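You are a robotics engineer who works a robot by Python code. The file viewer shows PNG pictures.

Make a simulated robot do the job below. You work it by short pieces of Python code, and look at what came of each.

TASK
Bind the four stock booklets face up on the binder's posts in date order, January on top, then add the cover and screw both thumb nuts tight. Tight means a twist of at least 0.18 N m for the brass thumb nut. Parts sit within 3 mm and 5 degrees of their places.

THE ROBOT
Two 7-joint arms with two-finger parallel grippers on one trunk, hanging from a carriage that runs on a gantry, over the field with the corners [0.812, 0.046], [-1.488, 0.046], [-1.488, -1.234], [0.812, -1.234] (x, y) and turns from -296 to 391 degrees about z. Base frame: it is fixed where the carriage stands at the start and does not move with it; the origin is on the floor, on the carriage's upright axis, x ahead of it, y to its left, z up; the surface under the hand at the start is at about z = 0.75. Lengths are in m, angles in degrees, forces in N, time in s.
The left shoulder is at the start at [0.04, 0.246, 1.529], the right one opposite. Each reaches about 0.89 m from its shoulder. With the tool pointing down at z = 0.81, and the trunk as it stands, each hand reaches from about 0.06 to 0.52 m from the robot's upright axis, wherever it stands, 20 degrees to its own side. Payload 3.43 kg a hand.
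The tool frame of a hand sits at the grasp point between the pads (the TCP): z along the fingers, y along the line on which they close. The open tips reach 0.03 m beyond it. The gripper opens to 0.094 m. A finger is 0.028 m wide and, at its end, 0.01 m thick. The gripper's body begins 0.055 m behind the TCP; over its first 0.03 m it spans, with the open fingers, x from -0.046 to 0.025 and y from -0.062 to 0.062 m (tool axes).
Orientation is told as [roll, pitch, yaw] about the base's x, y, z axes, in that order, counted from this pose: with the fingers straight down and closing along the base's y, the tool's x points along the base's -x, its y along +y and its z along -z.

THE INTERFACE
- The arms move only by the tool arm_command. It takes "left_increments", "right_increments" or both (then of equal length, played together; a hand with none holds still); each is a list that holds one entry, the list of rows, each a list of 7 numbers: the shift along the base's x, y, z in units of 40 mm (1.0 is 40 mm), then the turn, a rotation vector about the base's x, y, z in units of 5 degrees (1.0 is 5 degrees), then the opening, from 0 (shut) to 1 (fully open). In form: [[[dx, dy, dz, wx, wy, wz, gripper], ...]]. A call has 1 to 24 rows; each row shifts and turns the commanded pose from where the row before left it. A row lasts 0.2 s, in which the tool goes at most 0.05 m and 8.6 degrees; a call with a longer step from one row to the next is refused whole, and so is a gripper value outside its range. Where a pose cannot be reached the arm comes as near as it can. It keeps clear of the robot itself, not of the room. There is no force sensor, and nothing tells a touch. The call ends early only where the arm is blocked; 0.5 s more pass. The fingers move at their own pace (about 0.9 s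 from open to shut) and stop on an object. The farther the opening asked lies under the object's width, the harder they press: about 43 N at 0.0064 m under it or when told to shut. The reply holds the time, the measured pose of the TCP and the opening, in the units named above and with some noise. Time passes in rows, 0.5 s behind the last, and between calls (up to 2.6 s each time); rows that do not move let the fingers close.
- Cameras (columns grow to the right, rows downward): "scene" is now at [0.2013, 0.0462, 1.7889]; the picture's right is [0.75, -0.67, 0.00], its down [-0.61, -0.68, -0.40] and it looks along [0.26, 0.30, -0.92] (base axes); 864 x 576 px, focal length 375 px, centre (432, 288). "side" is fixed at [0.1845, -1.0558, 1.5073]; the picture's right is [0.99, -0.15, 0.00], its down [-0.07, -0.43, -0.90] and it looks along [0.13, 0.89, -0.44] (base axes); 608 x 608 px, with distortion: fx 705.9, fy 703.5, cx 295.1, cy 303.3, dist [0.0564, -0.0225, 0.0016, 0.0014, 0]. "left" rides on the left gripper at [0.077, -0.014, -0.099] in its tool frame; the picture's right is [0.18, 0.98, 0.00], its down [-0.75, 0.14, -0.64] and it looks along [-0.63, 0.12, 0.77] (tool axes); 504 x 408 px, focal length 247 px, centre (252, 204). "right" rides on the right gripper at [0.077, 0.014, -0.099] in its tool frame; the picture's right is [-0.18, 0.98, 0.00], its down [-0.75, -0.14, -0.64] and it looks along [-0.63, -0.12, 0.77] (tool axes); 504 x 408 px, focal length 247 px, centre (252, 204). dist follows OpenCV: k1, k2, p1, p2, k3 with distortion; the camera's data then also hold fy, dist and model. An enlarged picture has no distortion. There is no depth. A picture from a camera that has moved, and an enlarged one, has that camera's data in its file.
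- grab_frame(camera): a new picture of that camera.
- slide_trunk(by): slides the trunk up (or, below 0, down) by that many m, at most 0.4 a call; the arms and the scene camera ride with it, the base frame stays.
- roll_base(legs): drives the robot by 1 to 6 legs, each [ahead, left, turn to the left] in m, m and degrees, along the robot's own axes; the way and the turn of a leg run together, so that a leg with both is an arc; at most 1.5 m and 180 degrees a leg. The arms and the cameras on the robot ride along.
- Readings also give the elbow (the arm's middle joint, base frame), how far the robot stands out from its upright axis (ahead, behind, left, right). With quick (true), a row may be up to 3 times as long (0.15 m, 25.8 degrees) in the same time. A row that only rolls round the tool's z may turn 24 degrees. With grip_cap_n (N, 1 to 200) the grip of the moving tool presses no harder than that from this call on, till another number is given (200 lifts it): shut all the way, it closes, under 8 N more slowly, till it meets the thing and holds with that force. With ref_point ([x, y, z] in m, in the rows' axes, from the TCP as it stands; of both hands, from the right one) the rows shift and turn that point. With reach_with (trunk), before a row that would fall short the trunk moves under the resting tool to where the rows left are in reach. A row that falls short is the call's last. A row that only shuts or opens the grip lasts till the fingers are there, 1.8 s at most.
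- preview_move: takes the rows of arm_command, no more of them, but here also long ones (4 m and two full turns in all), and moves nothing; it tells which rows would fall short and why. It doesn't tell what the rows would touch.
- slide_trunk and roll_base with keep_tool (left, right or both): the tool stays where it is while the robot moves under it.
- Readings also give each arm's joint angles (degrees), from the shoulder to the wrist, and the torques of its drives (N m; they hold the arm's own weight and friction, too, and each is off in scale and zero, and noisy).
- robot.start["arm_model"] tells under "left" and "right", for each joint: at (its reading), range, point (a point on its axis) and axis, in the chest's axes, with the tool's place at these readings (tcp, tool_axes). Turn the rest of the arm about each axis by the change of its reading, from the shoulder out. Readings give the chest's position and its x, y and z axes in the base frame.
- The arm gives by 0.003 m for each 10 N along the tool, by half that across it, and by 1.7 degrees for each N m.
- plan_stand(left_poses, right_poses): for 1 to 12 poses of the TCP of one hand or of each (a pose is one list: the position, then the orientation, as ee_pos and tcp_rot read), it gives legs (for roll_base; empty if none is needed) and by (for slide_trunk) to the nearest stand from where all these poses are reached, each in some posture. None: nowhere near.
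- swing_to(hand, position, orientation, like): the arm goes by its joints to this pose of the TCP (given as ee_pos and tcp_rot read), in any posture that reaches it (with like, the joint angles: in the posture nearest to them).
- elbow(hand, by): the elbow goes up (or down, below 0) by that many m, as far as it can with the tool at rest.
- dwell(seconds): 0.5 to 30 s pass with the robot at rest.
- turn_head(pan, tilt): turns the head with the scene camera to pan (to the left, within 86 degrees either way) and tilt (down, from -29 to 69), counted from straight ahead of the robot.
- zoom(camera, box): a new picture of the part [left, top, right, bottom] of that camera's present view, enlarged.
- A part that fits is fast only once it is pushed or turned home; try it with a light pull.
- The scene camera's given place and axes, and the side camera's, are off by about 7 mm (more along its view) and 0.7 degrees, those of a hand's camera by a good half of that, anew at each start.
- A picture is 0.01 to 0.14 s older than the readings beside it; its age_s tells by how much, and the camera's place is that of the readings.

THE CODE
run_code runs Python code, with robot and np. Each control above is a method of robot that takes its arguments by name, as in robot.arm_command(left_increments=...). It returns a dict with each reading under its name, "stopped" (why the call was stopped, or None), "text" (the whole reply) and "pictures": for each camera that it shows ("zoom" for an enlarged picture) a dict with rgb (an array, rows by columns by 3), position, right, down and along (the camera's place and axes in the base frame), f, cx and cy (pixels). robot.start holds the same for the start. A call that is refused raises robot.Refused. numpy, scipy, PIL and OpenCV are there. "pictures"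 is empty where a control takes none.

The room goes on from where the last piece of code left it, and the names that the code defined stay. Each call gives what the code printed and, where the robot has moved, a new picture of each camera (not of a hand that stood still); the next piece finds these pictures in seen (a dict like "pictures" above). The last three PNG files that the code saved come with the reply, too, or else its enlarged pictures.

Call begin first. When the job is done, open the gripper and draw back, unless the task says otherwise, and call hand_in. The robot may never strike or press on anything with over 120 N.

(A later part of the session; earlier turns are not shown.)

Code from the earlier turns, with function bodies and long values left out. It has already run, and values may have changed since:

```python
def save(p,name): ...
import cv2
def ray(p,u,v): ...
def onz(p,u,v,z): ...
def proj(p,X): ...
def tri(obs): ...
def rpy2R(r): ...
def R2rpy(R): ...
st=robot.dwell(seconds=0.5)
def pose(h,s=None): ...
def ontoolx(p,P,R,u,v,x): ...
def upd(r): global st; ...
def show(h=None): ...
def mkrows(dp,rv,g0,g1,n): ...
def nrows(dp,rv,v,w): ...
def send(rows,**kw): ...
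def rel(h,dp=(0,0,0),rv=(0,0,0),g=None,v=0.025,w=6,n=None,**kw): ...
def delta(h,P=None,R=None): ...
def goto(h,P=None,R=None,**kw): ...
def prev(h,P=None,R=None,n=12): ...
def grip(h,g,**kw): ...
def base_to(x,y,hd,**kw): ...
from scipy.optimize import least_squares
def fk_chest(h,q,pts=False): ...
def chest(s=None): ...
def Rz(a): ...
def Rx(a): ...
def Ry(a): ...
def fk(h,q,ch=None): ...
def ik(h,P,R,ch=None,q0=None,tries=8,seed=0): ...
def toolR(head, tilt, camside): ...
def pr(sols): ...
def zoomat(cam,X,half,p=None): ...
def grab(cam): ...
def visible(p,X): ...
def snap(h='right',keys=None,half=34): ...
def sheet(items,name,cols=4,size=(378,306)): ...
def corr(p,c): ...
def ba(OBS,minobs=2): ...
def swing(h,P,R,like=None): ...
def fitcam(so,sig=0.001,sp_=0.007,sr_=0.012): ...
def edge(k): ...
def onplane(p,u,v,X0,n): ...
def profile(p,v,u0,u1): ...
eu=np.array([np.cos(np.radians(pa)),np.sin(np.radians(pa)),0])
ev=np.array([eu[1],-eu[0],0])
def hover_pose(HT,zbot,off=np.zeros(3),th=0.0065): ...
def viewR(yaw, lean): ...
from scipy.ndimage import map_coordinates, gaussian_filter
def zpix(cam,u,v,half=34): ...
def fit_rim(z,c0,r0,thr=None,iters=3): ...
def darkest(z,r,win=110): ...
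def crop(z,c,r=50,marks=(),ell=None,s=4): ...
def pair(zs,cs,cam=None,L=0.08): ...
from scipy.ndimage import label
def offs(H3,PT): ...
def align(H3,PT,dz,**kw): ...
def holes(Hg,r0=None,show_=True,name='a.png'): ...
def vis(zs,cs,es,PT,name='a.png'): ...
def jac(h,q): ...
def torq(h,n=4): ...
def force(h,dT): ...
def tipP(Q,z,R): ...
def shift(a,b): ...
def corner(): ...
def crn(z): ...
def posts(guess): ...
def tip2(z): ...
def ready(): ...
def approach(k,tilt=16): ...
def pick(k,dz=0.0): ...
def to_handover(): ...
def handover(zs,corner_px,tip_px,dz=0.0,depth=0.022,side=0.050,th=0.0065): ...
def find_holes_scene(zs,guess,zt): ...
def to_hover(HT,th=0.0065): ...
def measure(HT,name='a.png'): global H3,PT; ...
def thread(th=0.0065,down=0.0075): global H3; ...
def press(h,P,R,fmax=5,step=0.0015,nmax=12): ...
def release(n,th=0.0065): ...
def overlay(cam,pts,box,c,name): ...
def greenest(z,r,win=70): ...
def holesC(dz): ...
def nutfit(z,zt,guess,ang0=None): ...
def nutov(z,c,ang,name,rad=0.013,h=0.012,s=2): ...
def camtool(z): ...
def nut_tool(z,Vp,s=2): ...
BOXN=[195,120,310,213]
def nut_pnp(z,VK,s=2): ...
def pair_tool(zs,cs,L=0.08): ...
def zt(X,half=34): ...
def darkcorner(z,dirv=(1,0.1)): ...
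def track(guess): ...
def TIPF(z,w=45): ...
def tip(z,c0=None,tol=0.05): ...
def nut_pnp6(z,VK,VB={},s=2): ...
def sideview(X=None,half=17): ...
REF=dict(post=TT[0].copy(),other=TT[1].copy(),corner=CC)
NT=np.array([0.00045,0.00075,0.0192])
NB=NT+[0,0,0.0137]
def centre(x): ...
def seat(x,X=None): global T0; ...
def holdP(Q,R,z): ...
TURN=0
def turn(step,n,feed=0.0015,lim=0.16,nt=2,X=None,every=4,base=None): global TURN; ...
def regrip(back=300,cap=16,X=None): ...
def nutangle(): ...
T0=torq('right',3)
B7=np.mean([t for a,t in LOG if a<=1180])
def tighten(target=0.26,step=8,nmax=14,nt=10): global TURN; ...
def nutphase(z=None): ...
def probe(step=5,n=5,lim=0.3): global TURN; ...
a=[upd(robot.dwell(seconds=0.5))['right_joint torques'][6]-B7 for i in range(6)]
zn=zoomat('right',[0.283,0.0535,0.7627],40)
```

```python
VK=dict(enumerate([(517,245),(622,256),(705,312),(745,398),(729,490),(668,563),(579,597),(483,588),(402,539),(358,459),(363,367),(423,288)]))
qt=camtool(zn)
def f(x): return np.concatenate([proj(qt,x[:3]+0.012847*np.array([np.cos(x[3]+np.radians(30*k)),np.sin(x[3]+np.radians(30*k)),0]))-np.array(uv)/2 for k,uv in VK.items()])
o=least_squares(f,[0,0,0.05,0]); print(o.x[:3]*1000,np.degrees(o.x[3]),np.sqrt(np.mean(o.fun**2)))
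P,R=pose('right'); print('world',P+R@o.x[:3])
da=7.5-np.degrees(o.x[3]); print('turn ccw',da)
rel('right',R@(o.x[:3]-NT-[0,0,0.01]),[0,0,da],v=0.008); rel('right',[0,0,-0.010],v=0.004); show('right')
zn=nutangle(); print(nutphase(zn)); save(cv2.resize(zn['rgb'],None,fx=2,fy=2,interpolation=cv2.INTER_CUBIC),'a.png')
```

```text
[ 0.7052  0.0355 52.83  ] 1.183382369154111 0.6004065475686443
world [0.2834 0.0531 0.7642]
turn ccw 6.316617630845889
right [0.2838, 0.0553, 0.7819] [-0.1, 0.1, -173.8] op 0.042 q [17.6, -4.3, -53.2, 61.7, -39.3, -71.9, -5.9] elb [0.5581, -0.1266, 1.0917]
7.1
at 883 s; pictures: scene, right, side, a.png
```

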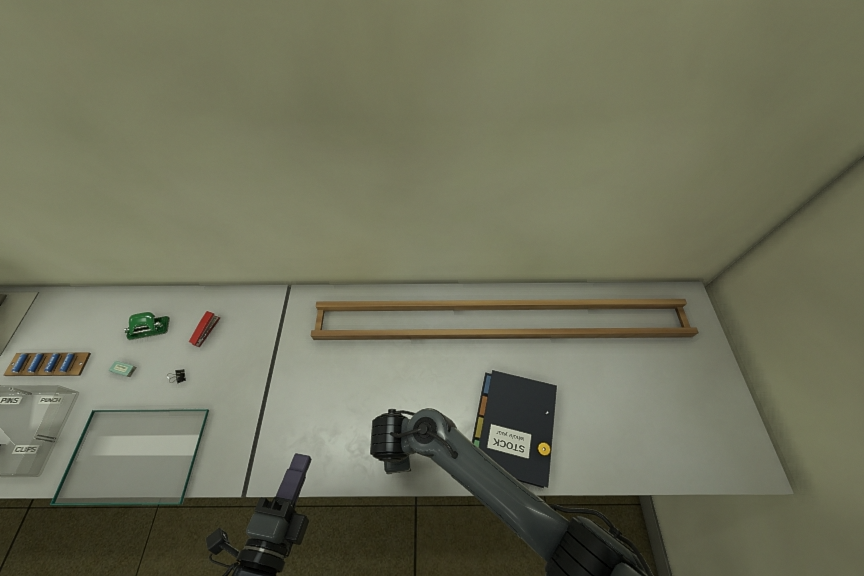

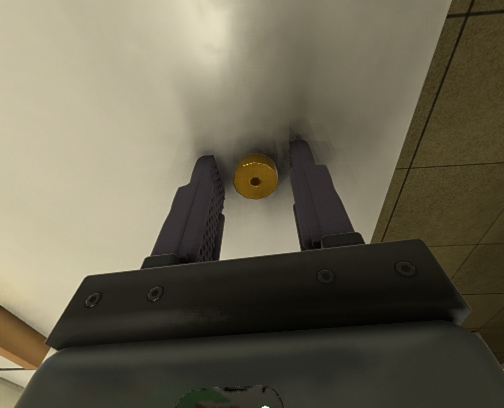

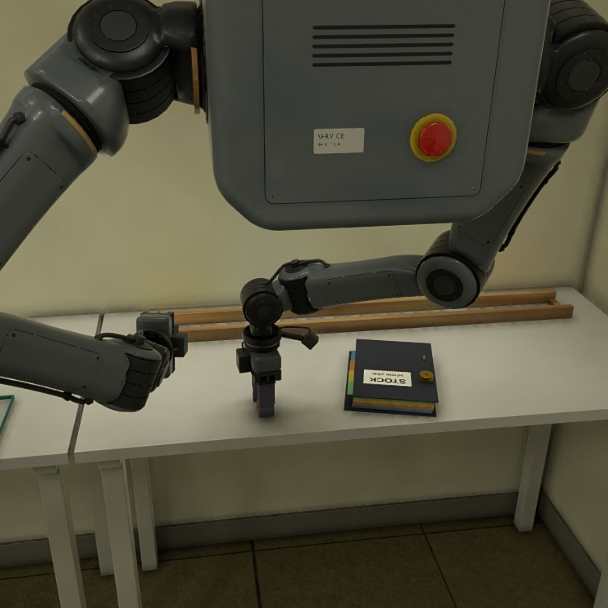

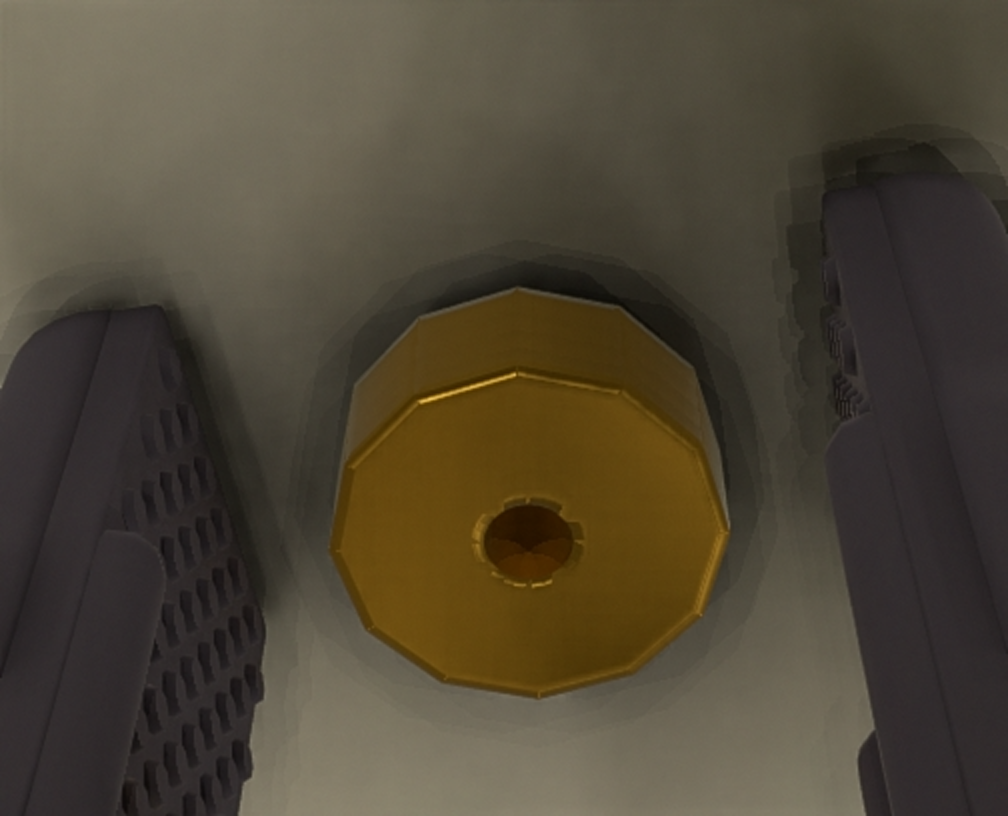

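```python
def nutV(z,V):
    qt=camtool(z); VK=V if isinstance(V,dict) else dict(enumerate(V))
    def f(x): return np.concatenate([proj(qt,x[:3]+0.012847*np.array([np.cos(x[3]+np.radians(30*k)),np.sin(x[3]+np.radians(30*k)),0]))-np.array(uv)/2 for k,uv in VK.items()])
    o=least_squares(f,[0,0,0.02,0]); print('nut',o.x[:3]*1000,np.degrees(o.x[3]),np.sqrt(np.mean(o.fun**2))); return o.x
xx=nutV(zn,[(517,368),(624,387),(700,447),(729,531),(702,615),(634,673),(540,698),(444,683),(367,630),(330,551),(347,464),(416,399)])
P,R=pose('right'); rel('right',R@((xx[:3]-NT)*0.8),n=2)
for k in range(3):
    grip('right',0.029/0.094); grip('right',0.0,grip_cap_n=22); rel('right',n=4); ph=nutphase(); print(st['right_tcp_rot'],st['right_opening'],ph)
    if st['right_opening']<0.0239: break
    grip('right',0.036/0.094); rel('right',[0,0,0],[0,0,30+((7.5-ph+15)%30-15)],n=5)
zn=nutangle(); save(cv2.resize(zn['rgb'],None,fx=2,fy=2,interpolation=cv2.INTER_CUBIC),'a.png')
```

```text
nut [-1.2606  0.8927 17.757 ] 7.080294550347057 0.5200562273724273
[-0.1, 0.0, -173.2] 0.0251 7.7
[-0.3, 0.1, -143.9] 0.0231 7.7
at 891 s; pictures: scene, right, side, a.png
```

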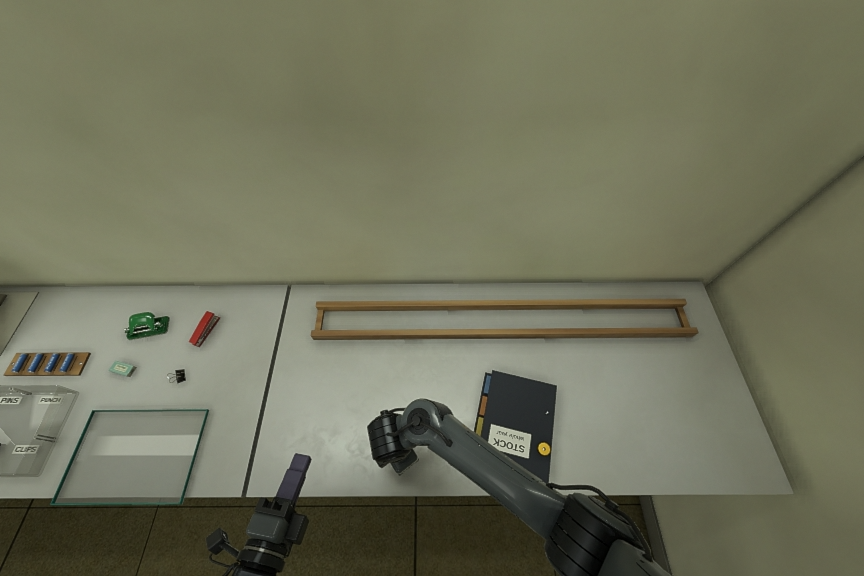

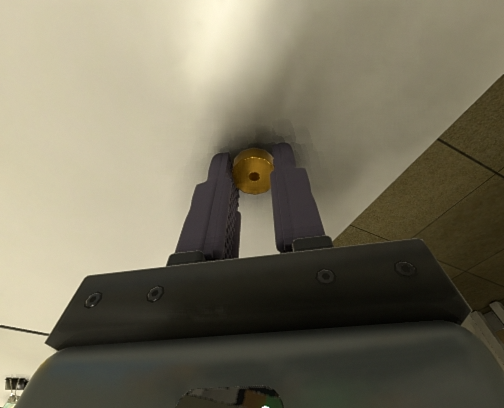

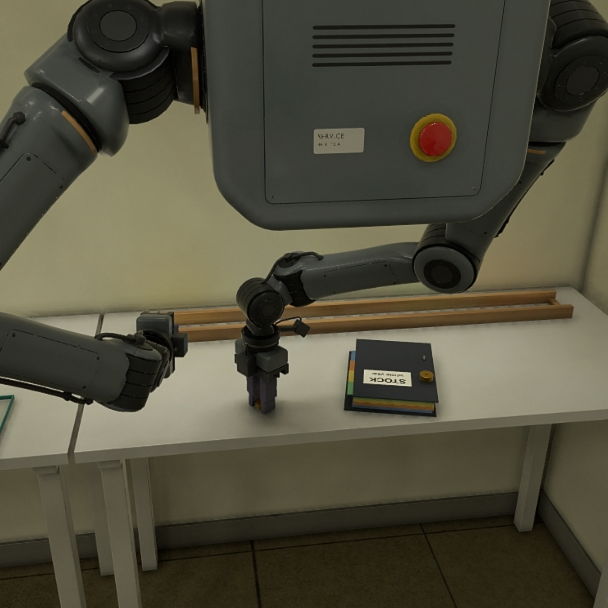

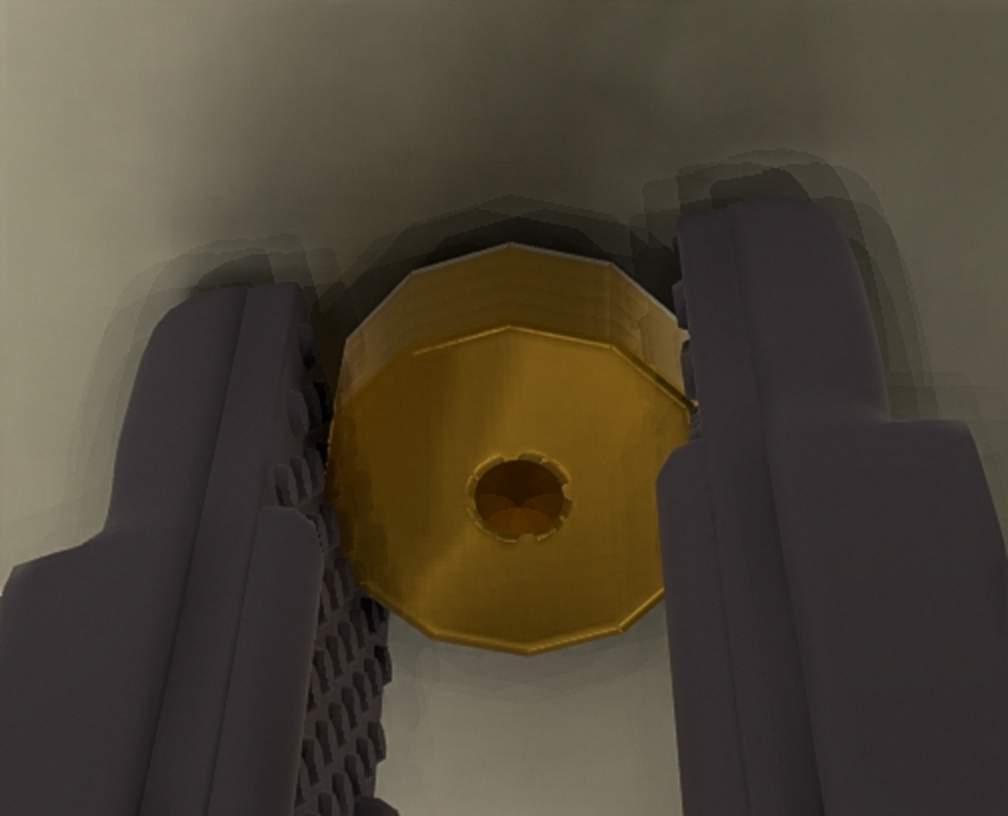

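```python
grip('right',0.0,grip_cap_n=30)
rel('right',[0,0,0.075],v=0.012)
Rs=rpy2R([0,0,165]); p2=np.array([0.6185,0.131,0.793]); p1=np.array([0.598,0.0535,0.793])
goto('right',p2+Rs@[-0.024,0,0]+[0,0,0.06],Rs); goto('right',p2+Rs@[-0.024,0,0]+[0,0,0.036],Rs,v=0.008); show('right')
QL=p2-0.112*ev-0.04*eu; RL=toolR(17,25,1)
goto('left',[0.33,0.03,0.90],toolR(35,22,1)); goto('left',holdP(QL,RL,0.80),RL,v=0.015); show('left')
zn=nutangle(); save(cv2.resize(zn['rgb'],None,fx=2,fy=2,interpolation=cv2.INTER_CUBIC),'b.png')
zq=posts([p2,p1+[0,0,0.0053],p2+0.0705*eu+0.018*ev-[0,0,0.0083]])
sheet([('p2',zq[0]),('n1',zq[1]),('corner',zq[2])],'a.png',cols=3,size=(504,408))
```

```text
right [0.5955, 0.1371, 0.8297] [0.0, -0.3, 164.8] op 0.023 q [4.9, 6.2, 2.0, 81.6, -62.1, -82.9, -15.4] elb [0.6445, -0.1815, 1.0754]
left [0.4741, 0.1137, 0.8214] [64.5, -0.3, -73.1] op 0.0 q [17.7, 11.7, -60.8, 63.8, -21.1, 6.6, -78.3] elb [0.074, -0.1236, 1.0935]
at 903 s; pictures: scene, right, left, side, b.png, a.png
```

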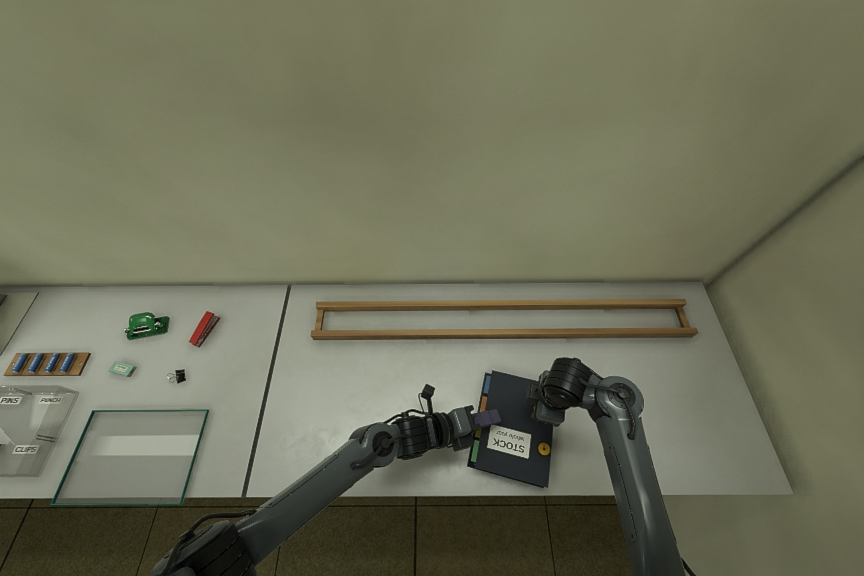

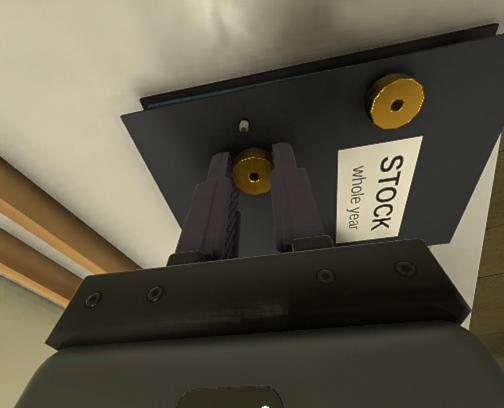

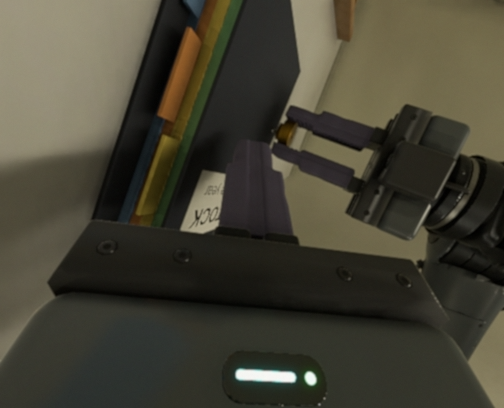

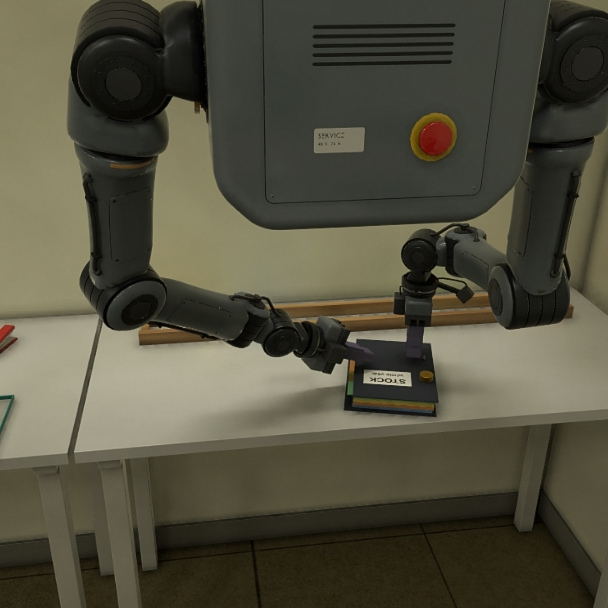

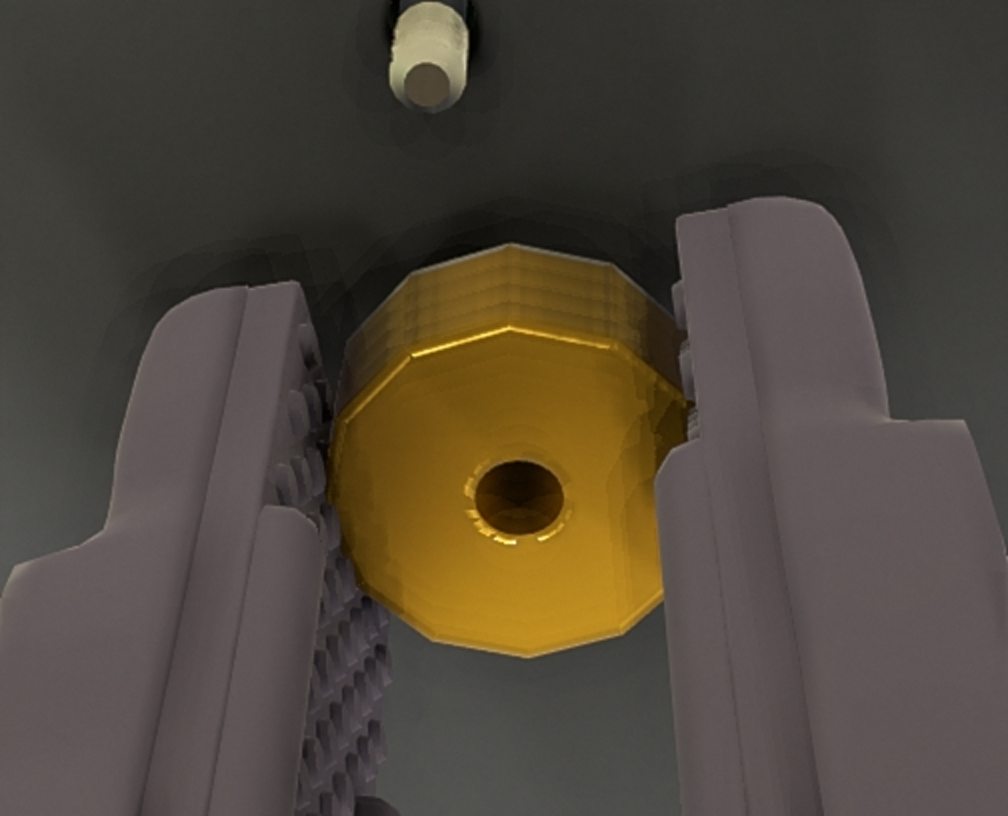

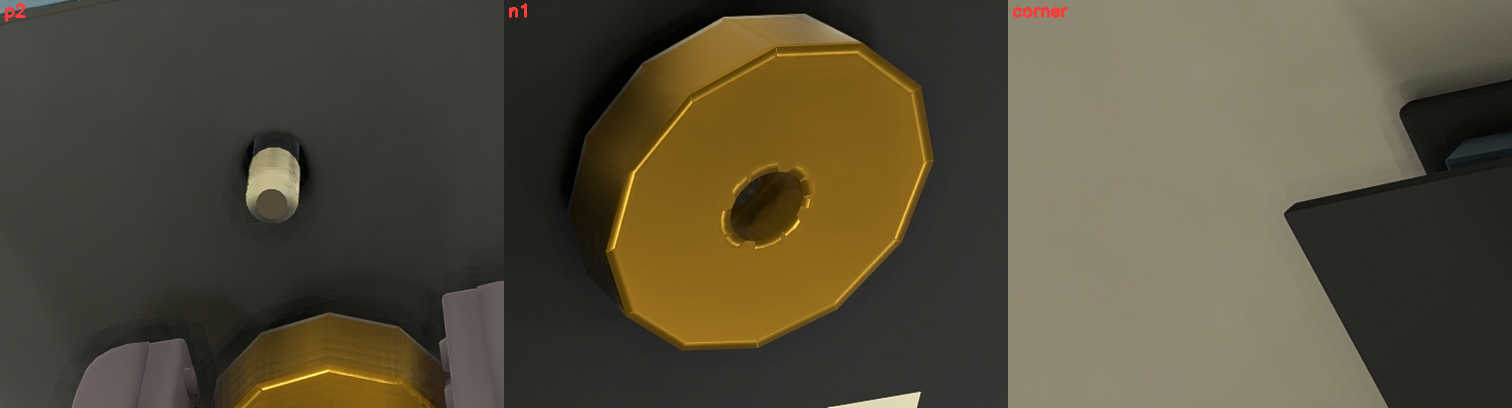

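```python
print(NT,NB,p1,p2,BOXN)
show('right');show('left')
```

```text
[0.0004 0.0008 0.0192] [0.0004 0.0008 0.0329] [0.598  0.0535 0.793 ] [0.6185 0.131  0.793 ] [195, 120, 310, 213]
right [0.5945, 0.1356, 0.8288] [0.0, -0.3, 164.8] op 0.023 q [4.8, 6.2, 2.0, 81.7, -62.1, -82.8, -15.4] elb [0.647, -0.1817, 1.0736]
left [0.4741, 0.1137, 0.8214] [64.5, -0.3, -73.1] op 0.0 q [17.7, 11.7, -60.8, 63.8, -21.1, 6.6, -78.3] elb [0.074, -0.1236, 1.0935]
at 903 s; pictures: none, as the robot has not moved
```

```python
xv=nutV(zn,{0:(510,321),1:(615,341),5:(623,635),6:(527,658),7:(431,641),8:(358,586),10:(339,417),11:(409,351)})
c0,d0=tip(zq[0],(272,204)); print(c0,d0)
c2=darkcorner(zq[2],(-1,0.1)); print(c2)
sheet([('p2',crop(zq[0],c0,marks=[(c0,(255,0,0))])),('n1',crop(zq[1],(264,206),marks=[((264,206),(255,0,0))])),('c',crop(zq[2],c2,marks=[(c2,(255,0,0))]))],'a.png',cols=3,size=(450,450))
save(zq[1]['rgb'],'b.png') if False else None
from PIL import Image
Image.fromarray(np.hstack([z['rgb'] for z in zq])).save('b.png')
print(REF)
```

```text
nut [ 1.102   0.7128 19.2799] 8.084796883143259 0.5836271508808067
[271.7029 204.3369] 28.834448541840736
[276.5714 215.8571]
{'post': array([0.0259, 0.0006, 0.036 ]), 'other': array([ 0.0596, -0.072 ,  0.0363]), 'corner': array([0.0128, 0.071 , 0.0443])}
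at 903 s; pictures: a.png, b.png
```

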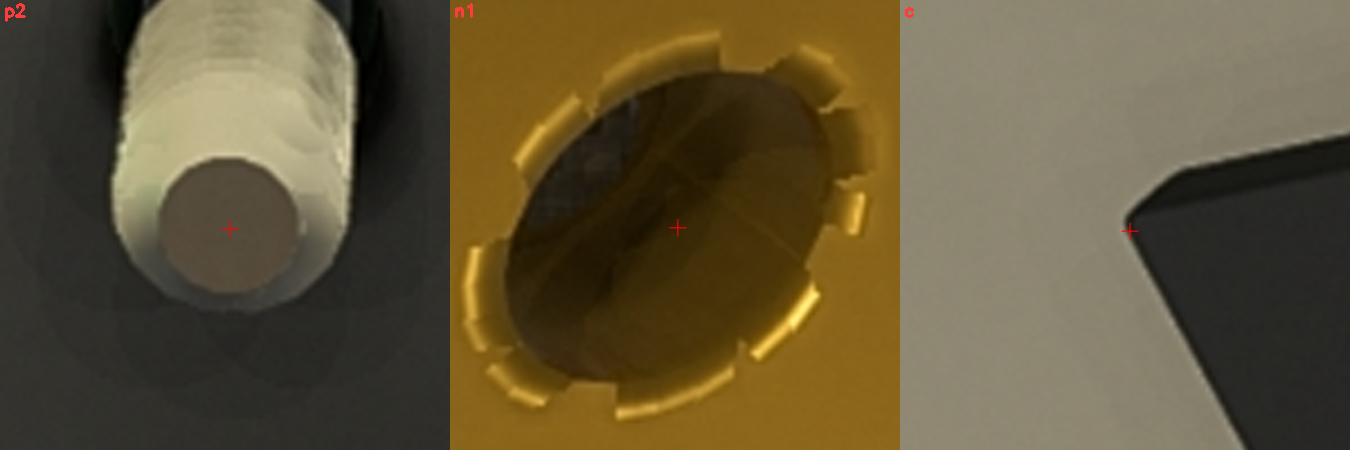

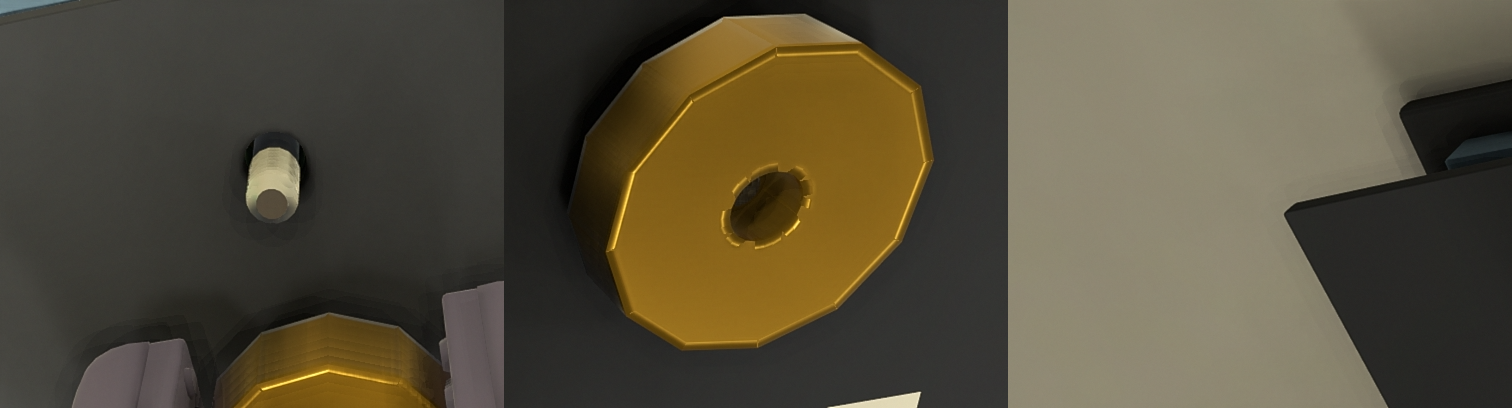

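```python
P,R=pose('right'); up=R.T@[0,0,-1.]
# nut 1 top from its vertices (12-gon)
V1=np.array([(777,48),(858,47),(920,90),(932,160),(901,241),(838,308),(758,346),(682,346),(627,315),(610,251),(634,172),(692,99)],float)-[504,0]
qt=camtool(zq[1])
def f(x): return np.concatenate([proj(qt,x[:3]+0.012847*np.array([np.cos(x[3]+np.radians(30*k)),np.sin(x[3]+np.radians(30*k)),0]))-uv for k,uv in enumerate(V1)])
o=least_squares(f,[0.04,0.08,0.03,0]); print(o.x[:3]*1000,np.degrees(o.x[3]),np.sqrt(np.mean(o.fun**2)), proj(qt,o.x[:3]))
rs=[ray(camtool(zq[0]),*(c0+.5)),ray(qt,*proj(qt,o.x[:3])),ray(camtool(zq[2]),*(c2+.5))]
oo=rs[0][0]; a=[d/(d@up) for _,d in rs]
from scipy.optimize import brentq
def sp(h): 
    d=a[0]*h-a[1]*(h-0.0053); d=d-up*(d@up); return np.linalg.norm(d)-0.08
h=brentq(sp,0.1,0.2); post=oo+h*a[0]; n1=oo+(h-0.0053)*a[1]; cor=oo+(h+0.0083)*a[2]
print(post*1000,n1*1000,cor*1000, P+R@post, P+R@n1)
print('tip dia',d0*h/(camtool(zq[0])['f'])*(a[0]@camtool(zq[0])['along']))
```

```text
[21.8741 79.1191 33.378 ] -6.25611045733517 1.567547054881895 [263.1807 206.8941]
[22.0509 -1.6428 37.0927] [22.5356 78.3555 31.7901] [ 39.6055 -72.6806  45.3009] [0.616  0.1315 0.7916] [0.5955 0.0541 0.7969]
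tip dia 0.0027323304009069607
at 903 s; pictures: none, as the robot has not moved
```

```python
def hole(z):
    im=gaussian_filter(z['rgb'].astype(float),(1,1,0)); Rr=im[...,0]
    face=np.median(Rr[130:280,180:330]); m=(Rr<0.78*face).astype(np.uint8)
    m=cv2.morphologyEx(m,cv2.MORPH_OPEN,cv2.getStructuringElement(cv2.MORPH_ELLIPSE,(9,9)))
    lab,n=label(m); best=None
    for k in range(1,n+1):
        ys,xs=np.nonzero(lab==k)
        if 1500<len(xs)<9000 and xs.min()>0 and ys.min()>0 and xs.max()<503 and ys.max()<407:
            hull=cv2.convexHull(np.c_[xs,ys].astype(np.int32)); M=cv2.moments(hull); c=np.array([M['m10'],M['m01']])/M['m00']
            d=np.linalg.norm(c-[252,204])
            if best is None or d<best[0]: best=(d,c)
    return best[1]
ch=hole(zq[1]); print(ch)
d=ray(camtool(zq[1]),*(ch+.5))[1]; n1h=oo+(h-0.0053)*d/(d@up)
REF1=dict(REF); REF={'post':post,'other':n1h,'corner':cor}; CDIR=(-1,0.1)
NT=xv[:3].copy(); NB=NT+[0,0,0.0137]
def track(guess):
    z2=zt(REF['other']+guess); z3=zt(REF['corner']+guess)
    c2=hole(z2); c3=darkcorner(z3,CDIR)
    def T(x,X): return REF['post']+Rz(x[3])@(X-REF['post'])+x[:3]
    f=lambda x:np.r_[proj(camtool(z2),T(x,REF['other']))-c2-.5,proj(camtool(z3),T(x,REF['corner']))-c3-.5,x[3]/2]
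    o=least_squares(f,np.r_[guess,0]); sheet([('p',crop(z2,c2,marks=[(c2,(255,0,0))])),('c',crop(z3,c3,marks=[(c3,(255,0,0))]))],'a.png',cols=2,size=(300,300))
    return o.x
x=track(np.zeros(3)); print(x*1000)
e=REF['post']+x[:3]-NB; m_=np.array([e[0]*0.85,e[1]*0.85,0]); rel('right',R@m_,v=0.015); x=track(x[:3]-m_); print(x*1000,(REF['post']+x[:3]-NB)*1000); show('right')
save(sideview(p2),'b.png')
```

```text
[262.4126 205.4541]
[-0.0118  0.0091 -0.0109 -7.8382]
[ -18.1979    2.7937   -0.2719 -114.3915] [2.751  0.438  3.8409]
right [0.6138, 0.1346, 0.8283] [-0.1, -0.3, 164.8] op 0.023 q [4.5, 6.9, 4.4, 81.6, -63.6, -82.4, -16.3] elb [0.6508, -0.1853, 1.0766]
at 904 s; pictures: scene, right, side, a.png, b.png
```

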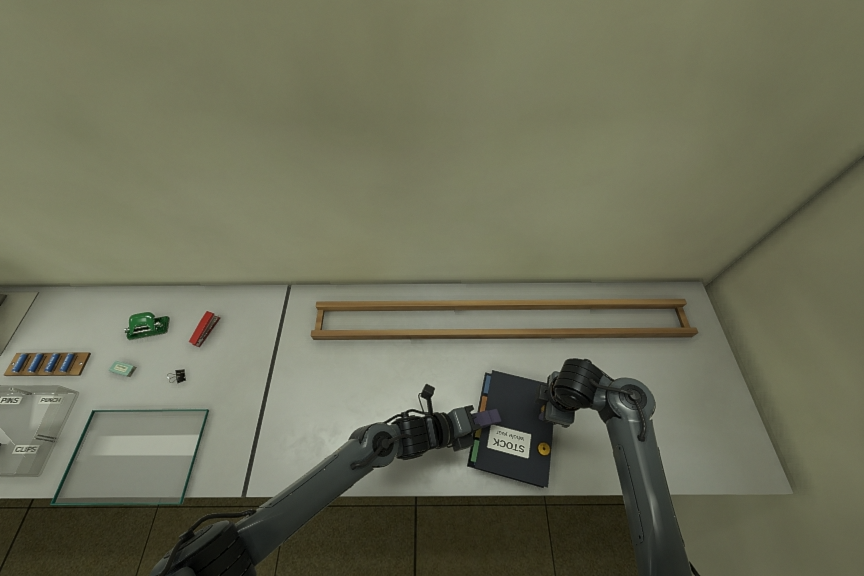

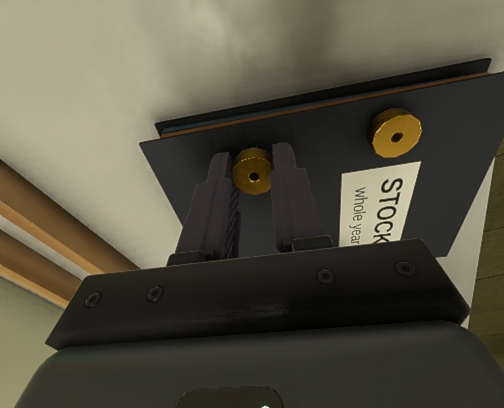

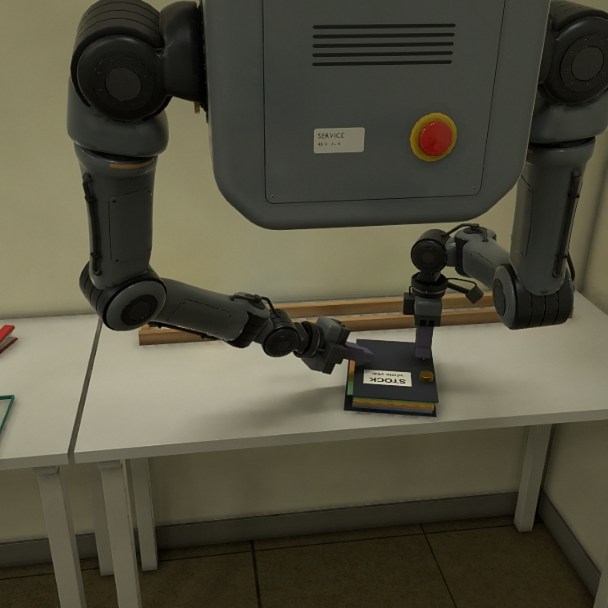

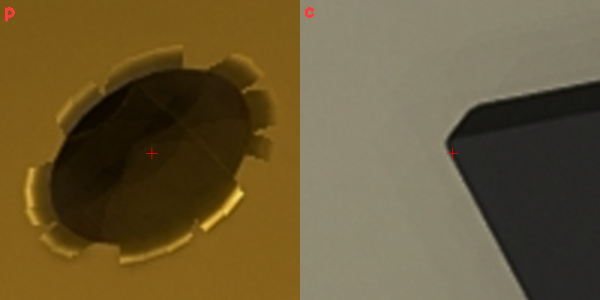

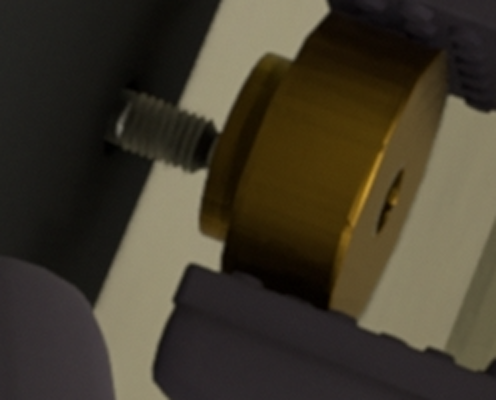

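```python
x=centre(x); show('right'); save(sideview(p2),'b.png')
```

```text
post-nut [2.75 0.44 3.84]
post-nut [1.39 1.07 4.69]
post-nut [ 1.04 -0.39  4.45]
post-nut [ 0.33 -1.38  5.  ]
post-nut [-0.49  0.33  4.86]
right [0.6163, 0.1336, 0.8289] [0.0, -0.3, 164.8] op 0.023 q [4.4, 6.8, 5.2, 81.9, -64.3, -82.7, -16.5] elb [0.6532, -0.1888, 1.0769]
at 906 s; pictures: scene, right, side, a.png, b.png
```

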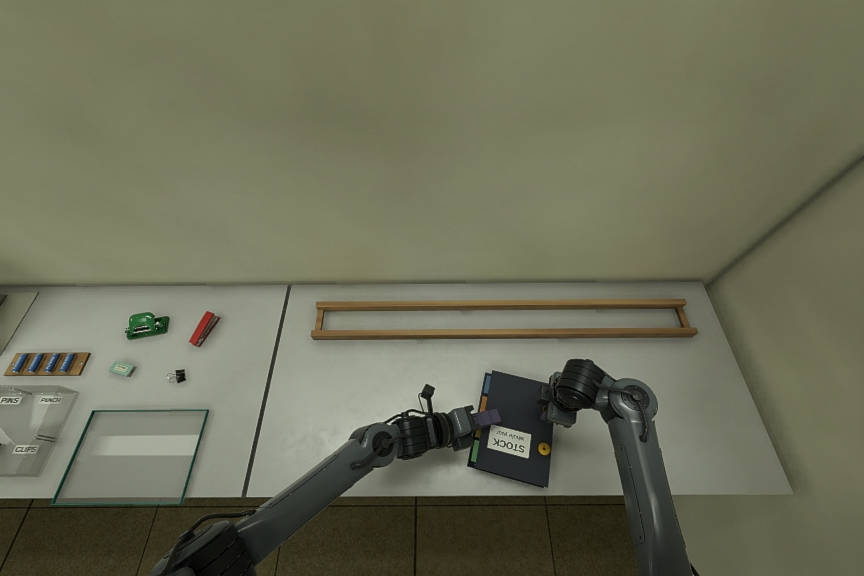

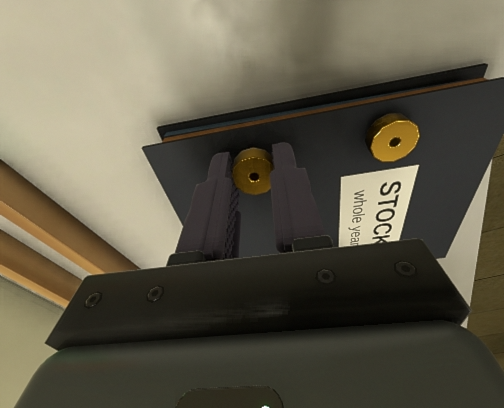

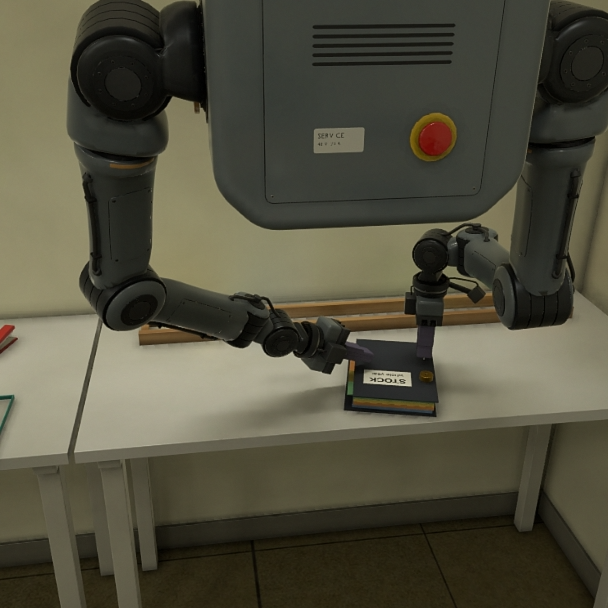

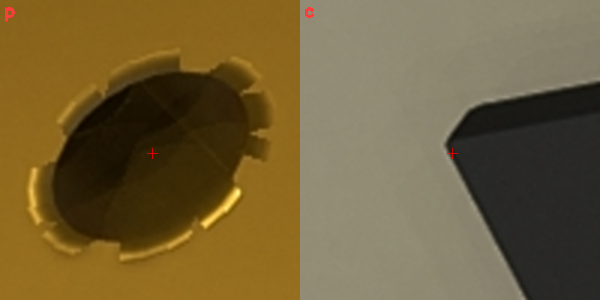

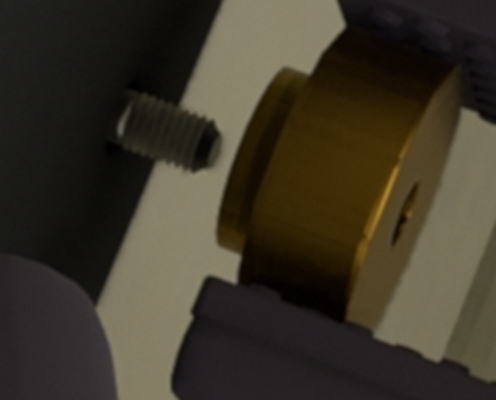

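```python
x=seat(x,p2)
```

```text
[0.6164, 0.1325, 0.828] [-0.5  0.5 -0.9] post-nut [-0.65 -0.79  2.51]
[0.6159, 0.1324, 0.8273] [-0.4  0.3 -0.4] post-nut [-0.38 -0.05  2.09]
[0.617, 0.1327, 0.8251] [-0.4 -0.1  0.2] post-nut [-0.26 -0.1   0.92]
[0.6166, 0.133, 0.8253] [-0.5  0.1 -0.4] post-nut [-0.39 -0.14 -0.18]
[0.6169, 0.1325, 0.8239] [-0.4 -0.3  0.8] post-nut [-0.41 -0.2  -1.37]
[0.6147, 0.1325, 0.8224] [ 0.9 -0.8  0.9] post-nut [-0.04 -0.45 -2.49]
[0.6148, 0.1325, 0.8223] [-0.2 -0.2  1.1] post-nut [-0.37 -0.32 -2.58]
[0.6164, 0.133, 0.8205] [-0.3 -0.8 -1.4] post-nut [-0.63 -0.18 -4.48]
[0.6164, 0.133, 0.8205] [-0.7 -0.6  0.6] post-nut [-0.68 -0.14 -4.45]
[0.6164, 0.1331, 0.8205] [-0.7 -1.7  4.7] post-nut [-0.65 -0.15 -4.48]
at 922 s; pictures: scene, right, side, a.png
```

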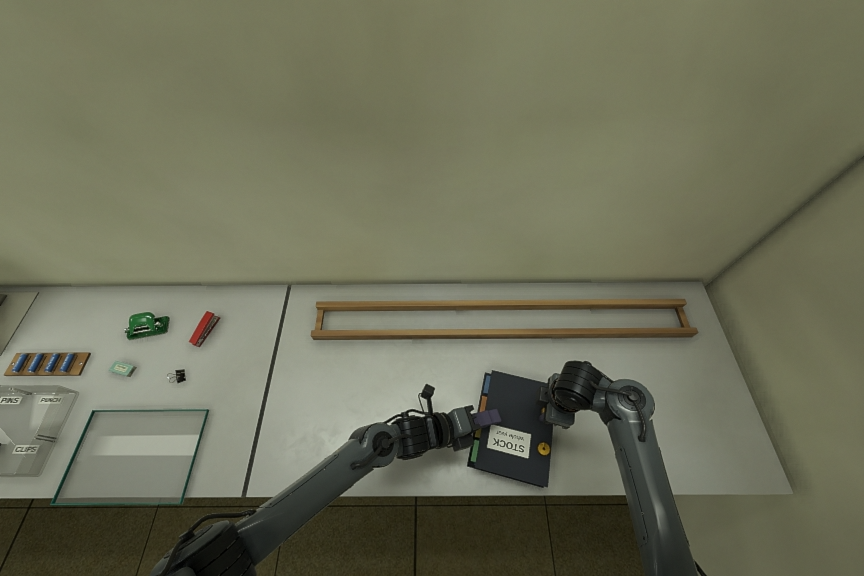

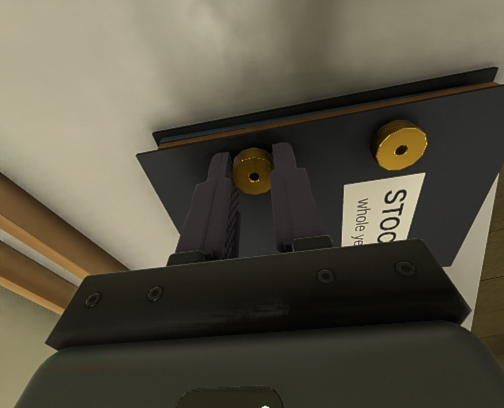

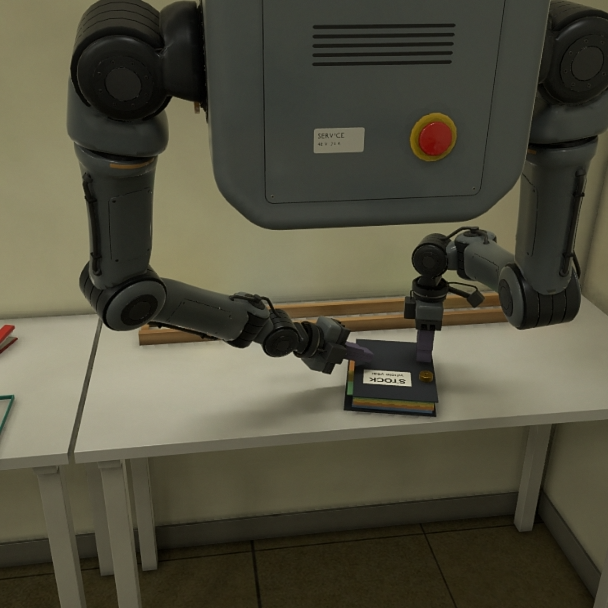

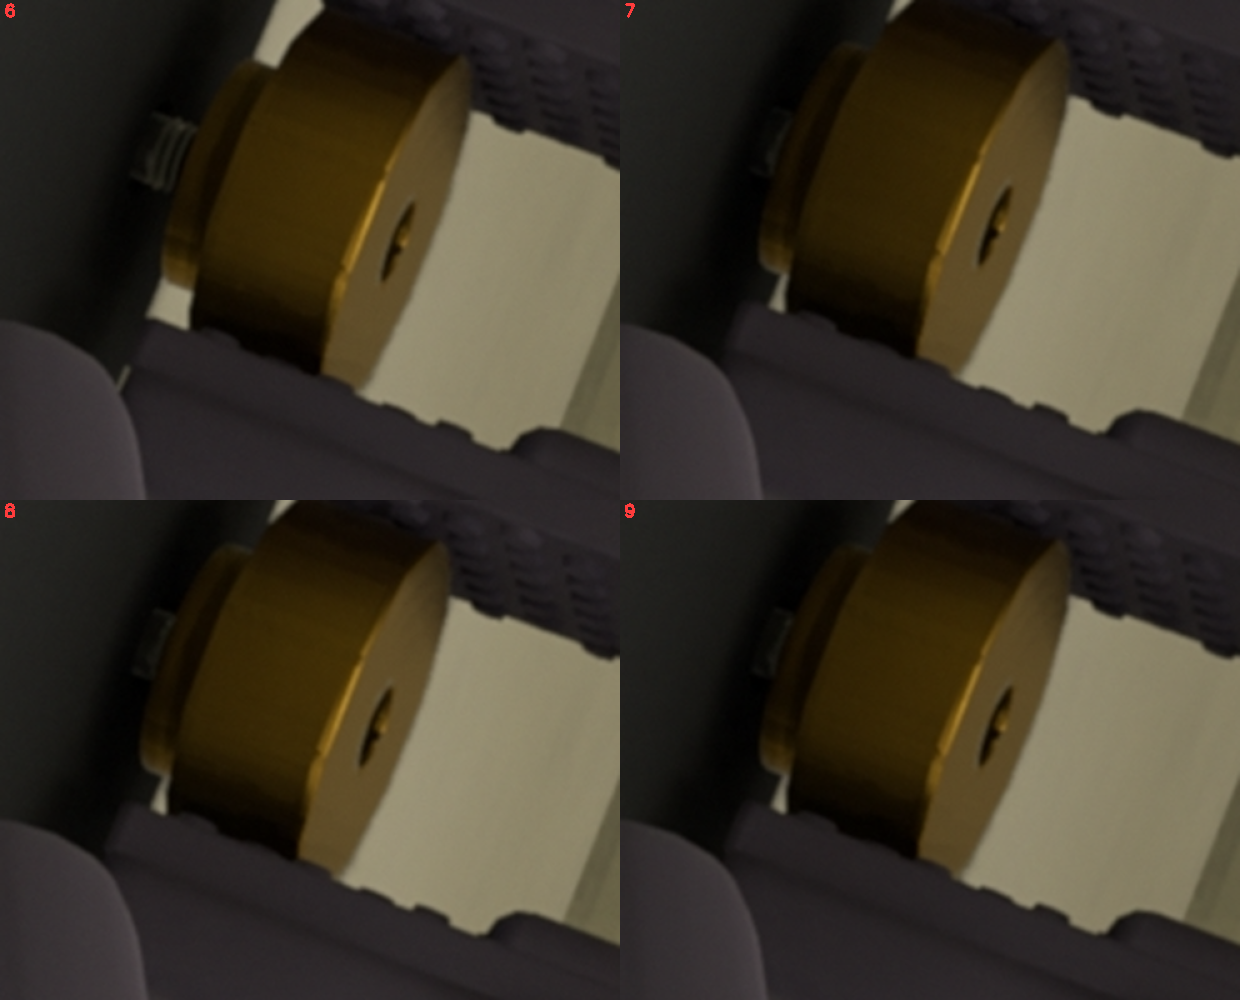

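```python
Ph=holdP(QL,RL,0.789); print(Ph, st['left_ee_pos'])
goto('left',Ph+[0,0,0.002],RL,v=0.012); rel('left',[0,0,-0.002],n=2); TL0=torq('left')
for i in range(12):
    rel('left',[0,0,-0.0015],n=1); f=force('left',torq('left',2)-TL0); print(st['left_ee_pos'],f.round(1))
    if f[2]>10: break
print('right f',force('right',torq('right',3)-T0).round(1))
save(sideview(p2),'b.png')
```

```text
[0.4739 0.1145 0.8107] [0.4743, 0.114, 0.8217]
[0.474, 0.1137, 0.809] [-0.3 -0.2  0.1]
[0.4756, 0.1141, 0.8071] [-0.2 -0.1  0.2]
[0.4752, 0.114, 0.8062] [-0.7 -0.3  0.8]
[0.4752, 0.114, 0.8058] [-1.7 -1.1  3.7]
[0.4743, 0.1137, 0.8044] [-1.9 -1.6  6.1]
[0.4744, 0.1154, 0.8048] [-2.8 -2.6 10.5]
right f [-0.3 -1.8  5.1]
at 932 s; pictures: scene, left, side, b.png
```

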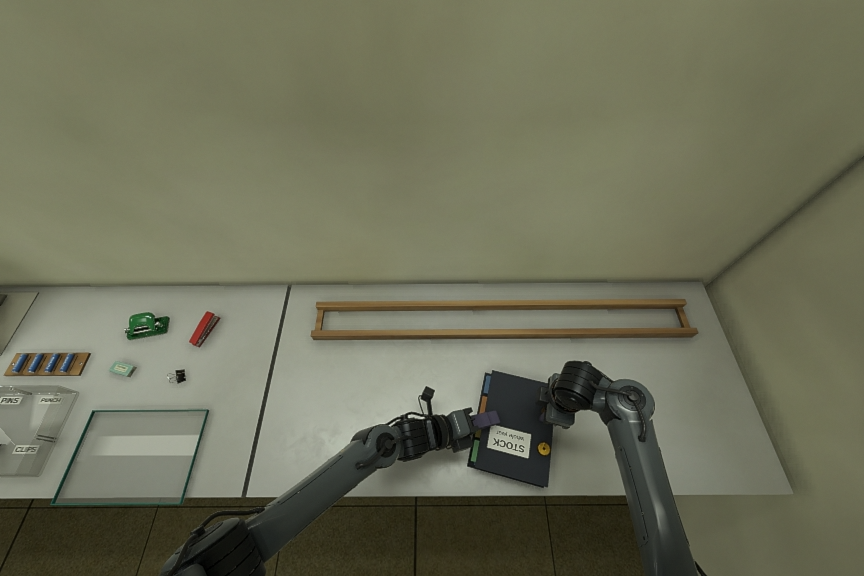

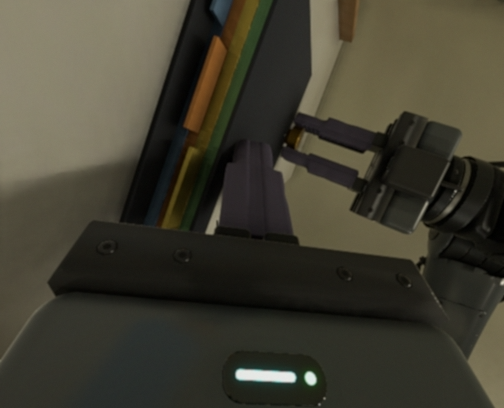

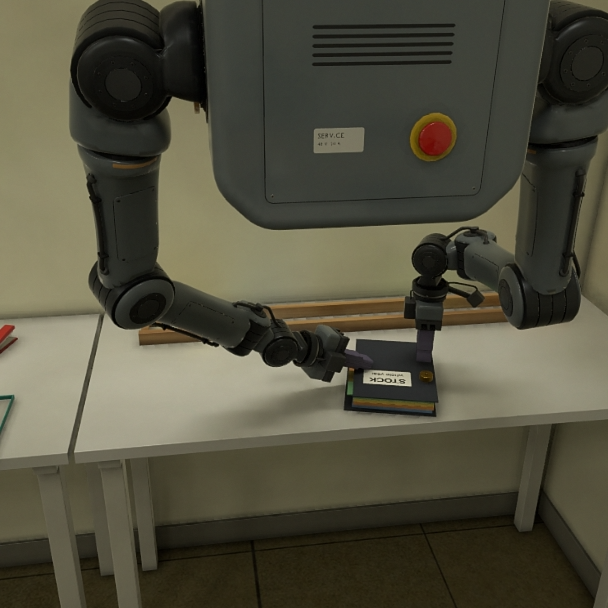

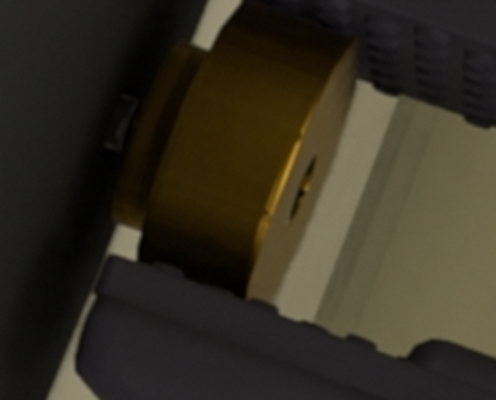

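```python
TURN=0; LOG=[]
grip('right',0.0,grip_cap_n=16)
turn(30,9,feed=0.0009,lim=0.14,X=p2)
```

```text
30 [0.6175, 0.134, 0.8195] [-0.1, -0.3, 134.7] op 0.0238 q5,q7 -47.9 -1.9 T5,T7 -0.05 0.045 f [2.7 1.9 1.5]
60 [0.6179, 0.1343, 0.8194] [-0.1, -0.3, 104.8] op 0.0238 q5,q7 -32.9 13.6 T5,T7 -0.34 0.065 f [6.2 2.4 2.5]
90 [0.6175, 0.1337, 0.8205] [-0.1, -0.4, 74.8] op 0.0238 q5,q7 -17.8 29.8 T5,T7 -0.34 -0.02 f [6.4 4.2 0.4]
120 [0.618, 0.1334, 0.8203] [0.1, -0.3, 44.6] op 0.0238 q5,q7 -2.5 46.5 T5,T7 -0.32 0.0 f [7.4 0.5 5. ]
150 [0.6188, 0.1331, 0.8198] [0.0, -0.3, 14.7] op 0.0238 q5,q7 12.8 63.1 T5,T7 -0.22 0.04 f [ 7.3 -2.   4.9]
180 [0.6188, 0.1326, 0.8198] [-0.1, -0.4, -15.5] op 0.0238 q5,q7 28.2 79.4 T5,T7 -0.17 0.03 f [ 7.7 -1.7  4.1]
210 [0.6171, 0.1319, 0.8205] [0.2, -0.5, -44.9] op 0.0238 q5,q7 43.5 94.8 T5,T7 -0.26 0.015 f [ 7.7 -3.6  6.4]
240 [0.6166, 0.1318, 0.8203] [0.2, -0.3, -75.2] op 0.0238 q5,q7 54.7 112.9 T5,T7 -0.34 -0.01 f [ 6.9 -7.2  8.7]
270 [0.6175, 0.132, 0.8204] [0.4, -0.3, -105.4] op 0.0238 q5,q7 67.5 126.1 T5,T7 -0.23 0.015 f [ 5.4 -7.1  4.9]
at 947 s; pictures: scene, right, side, a.png
```

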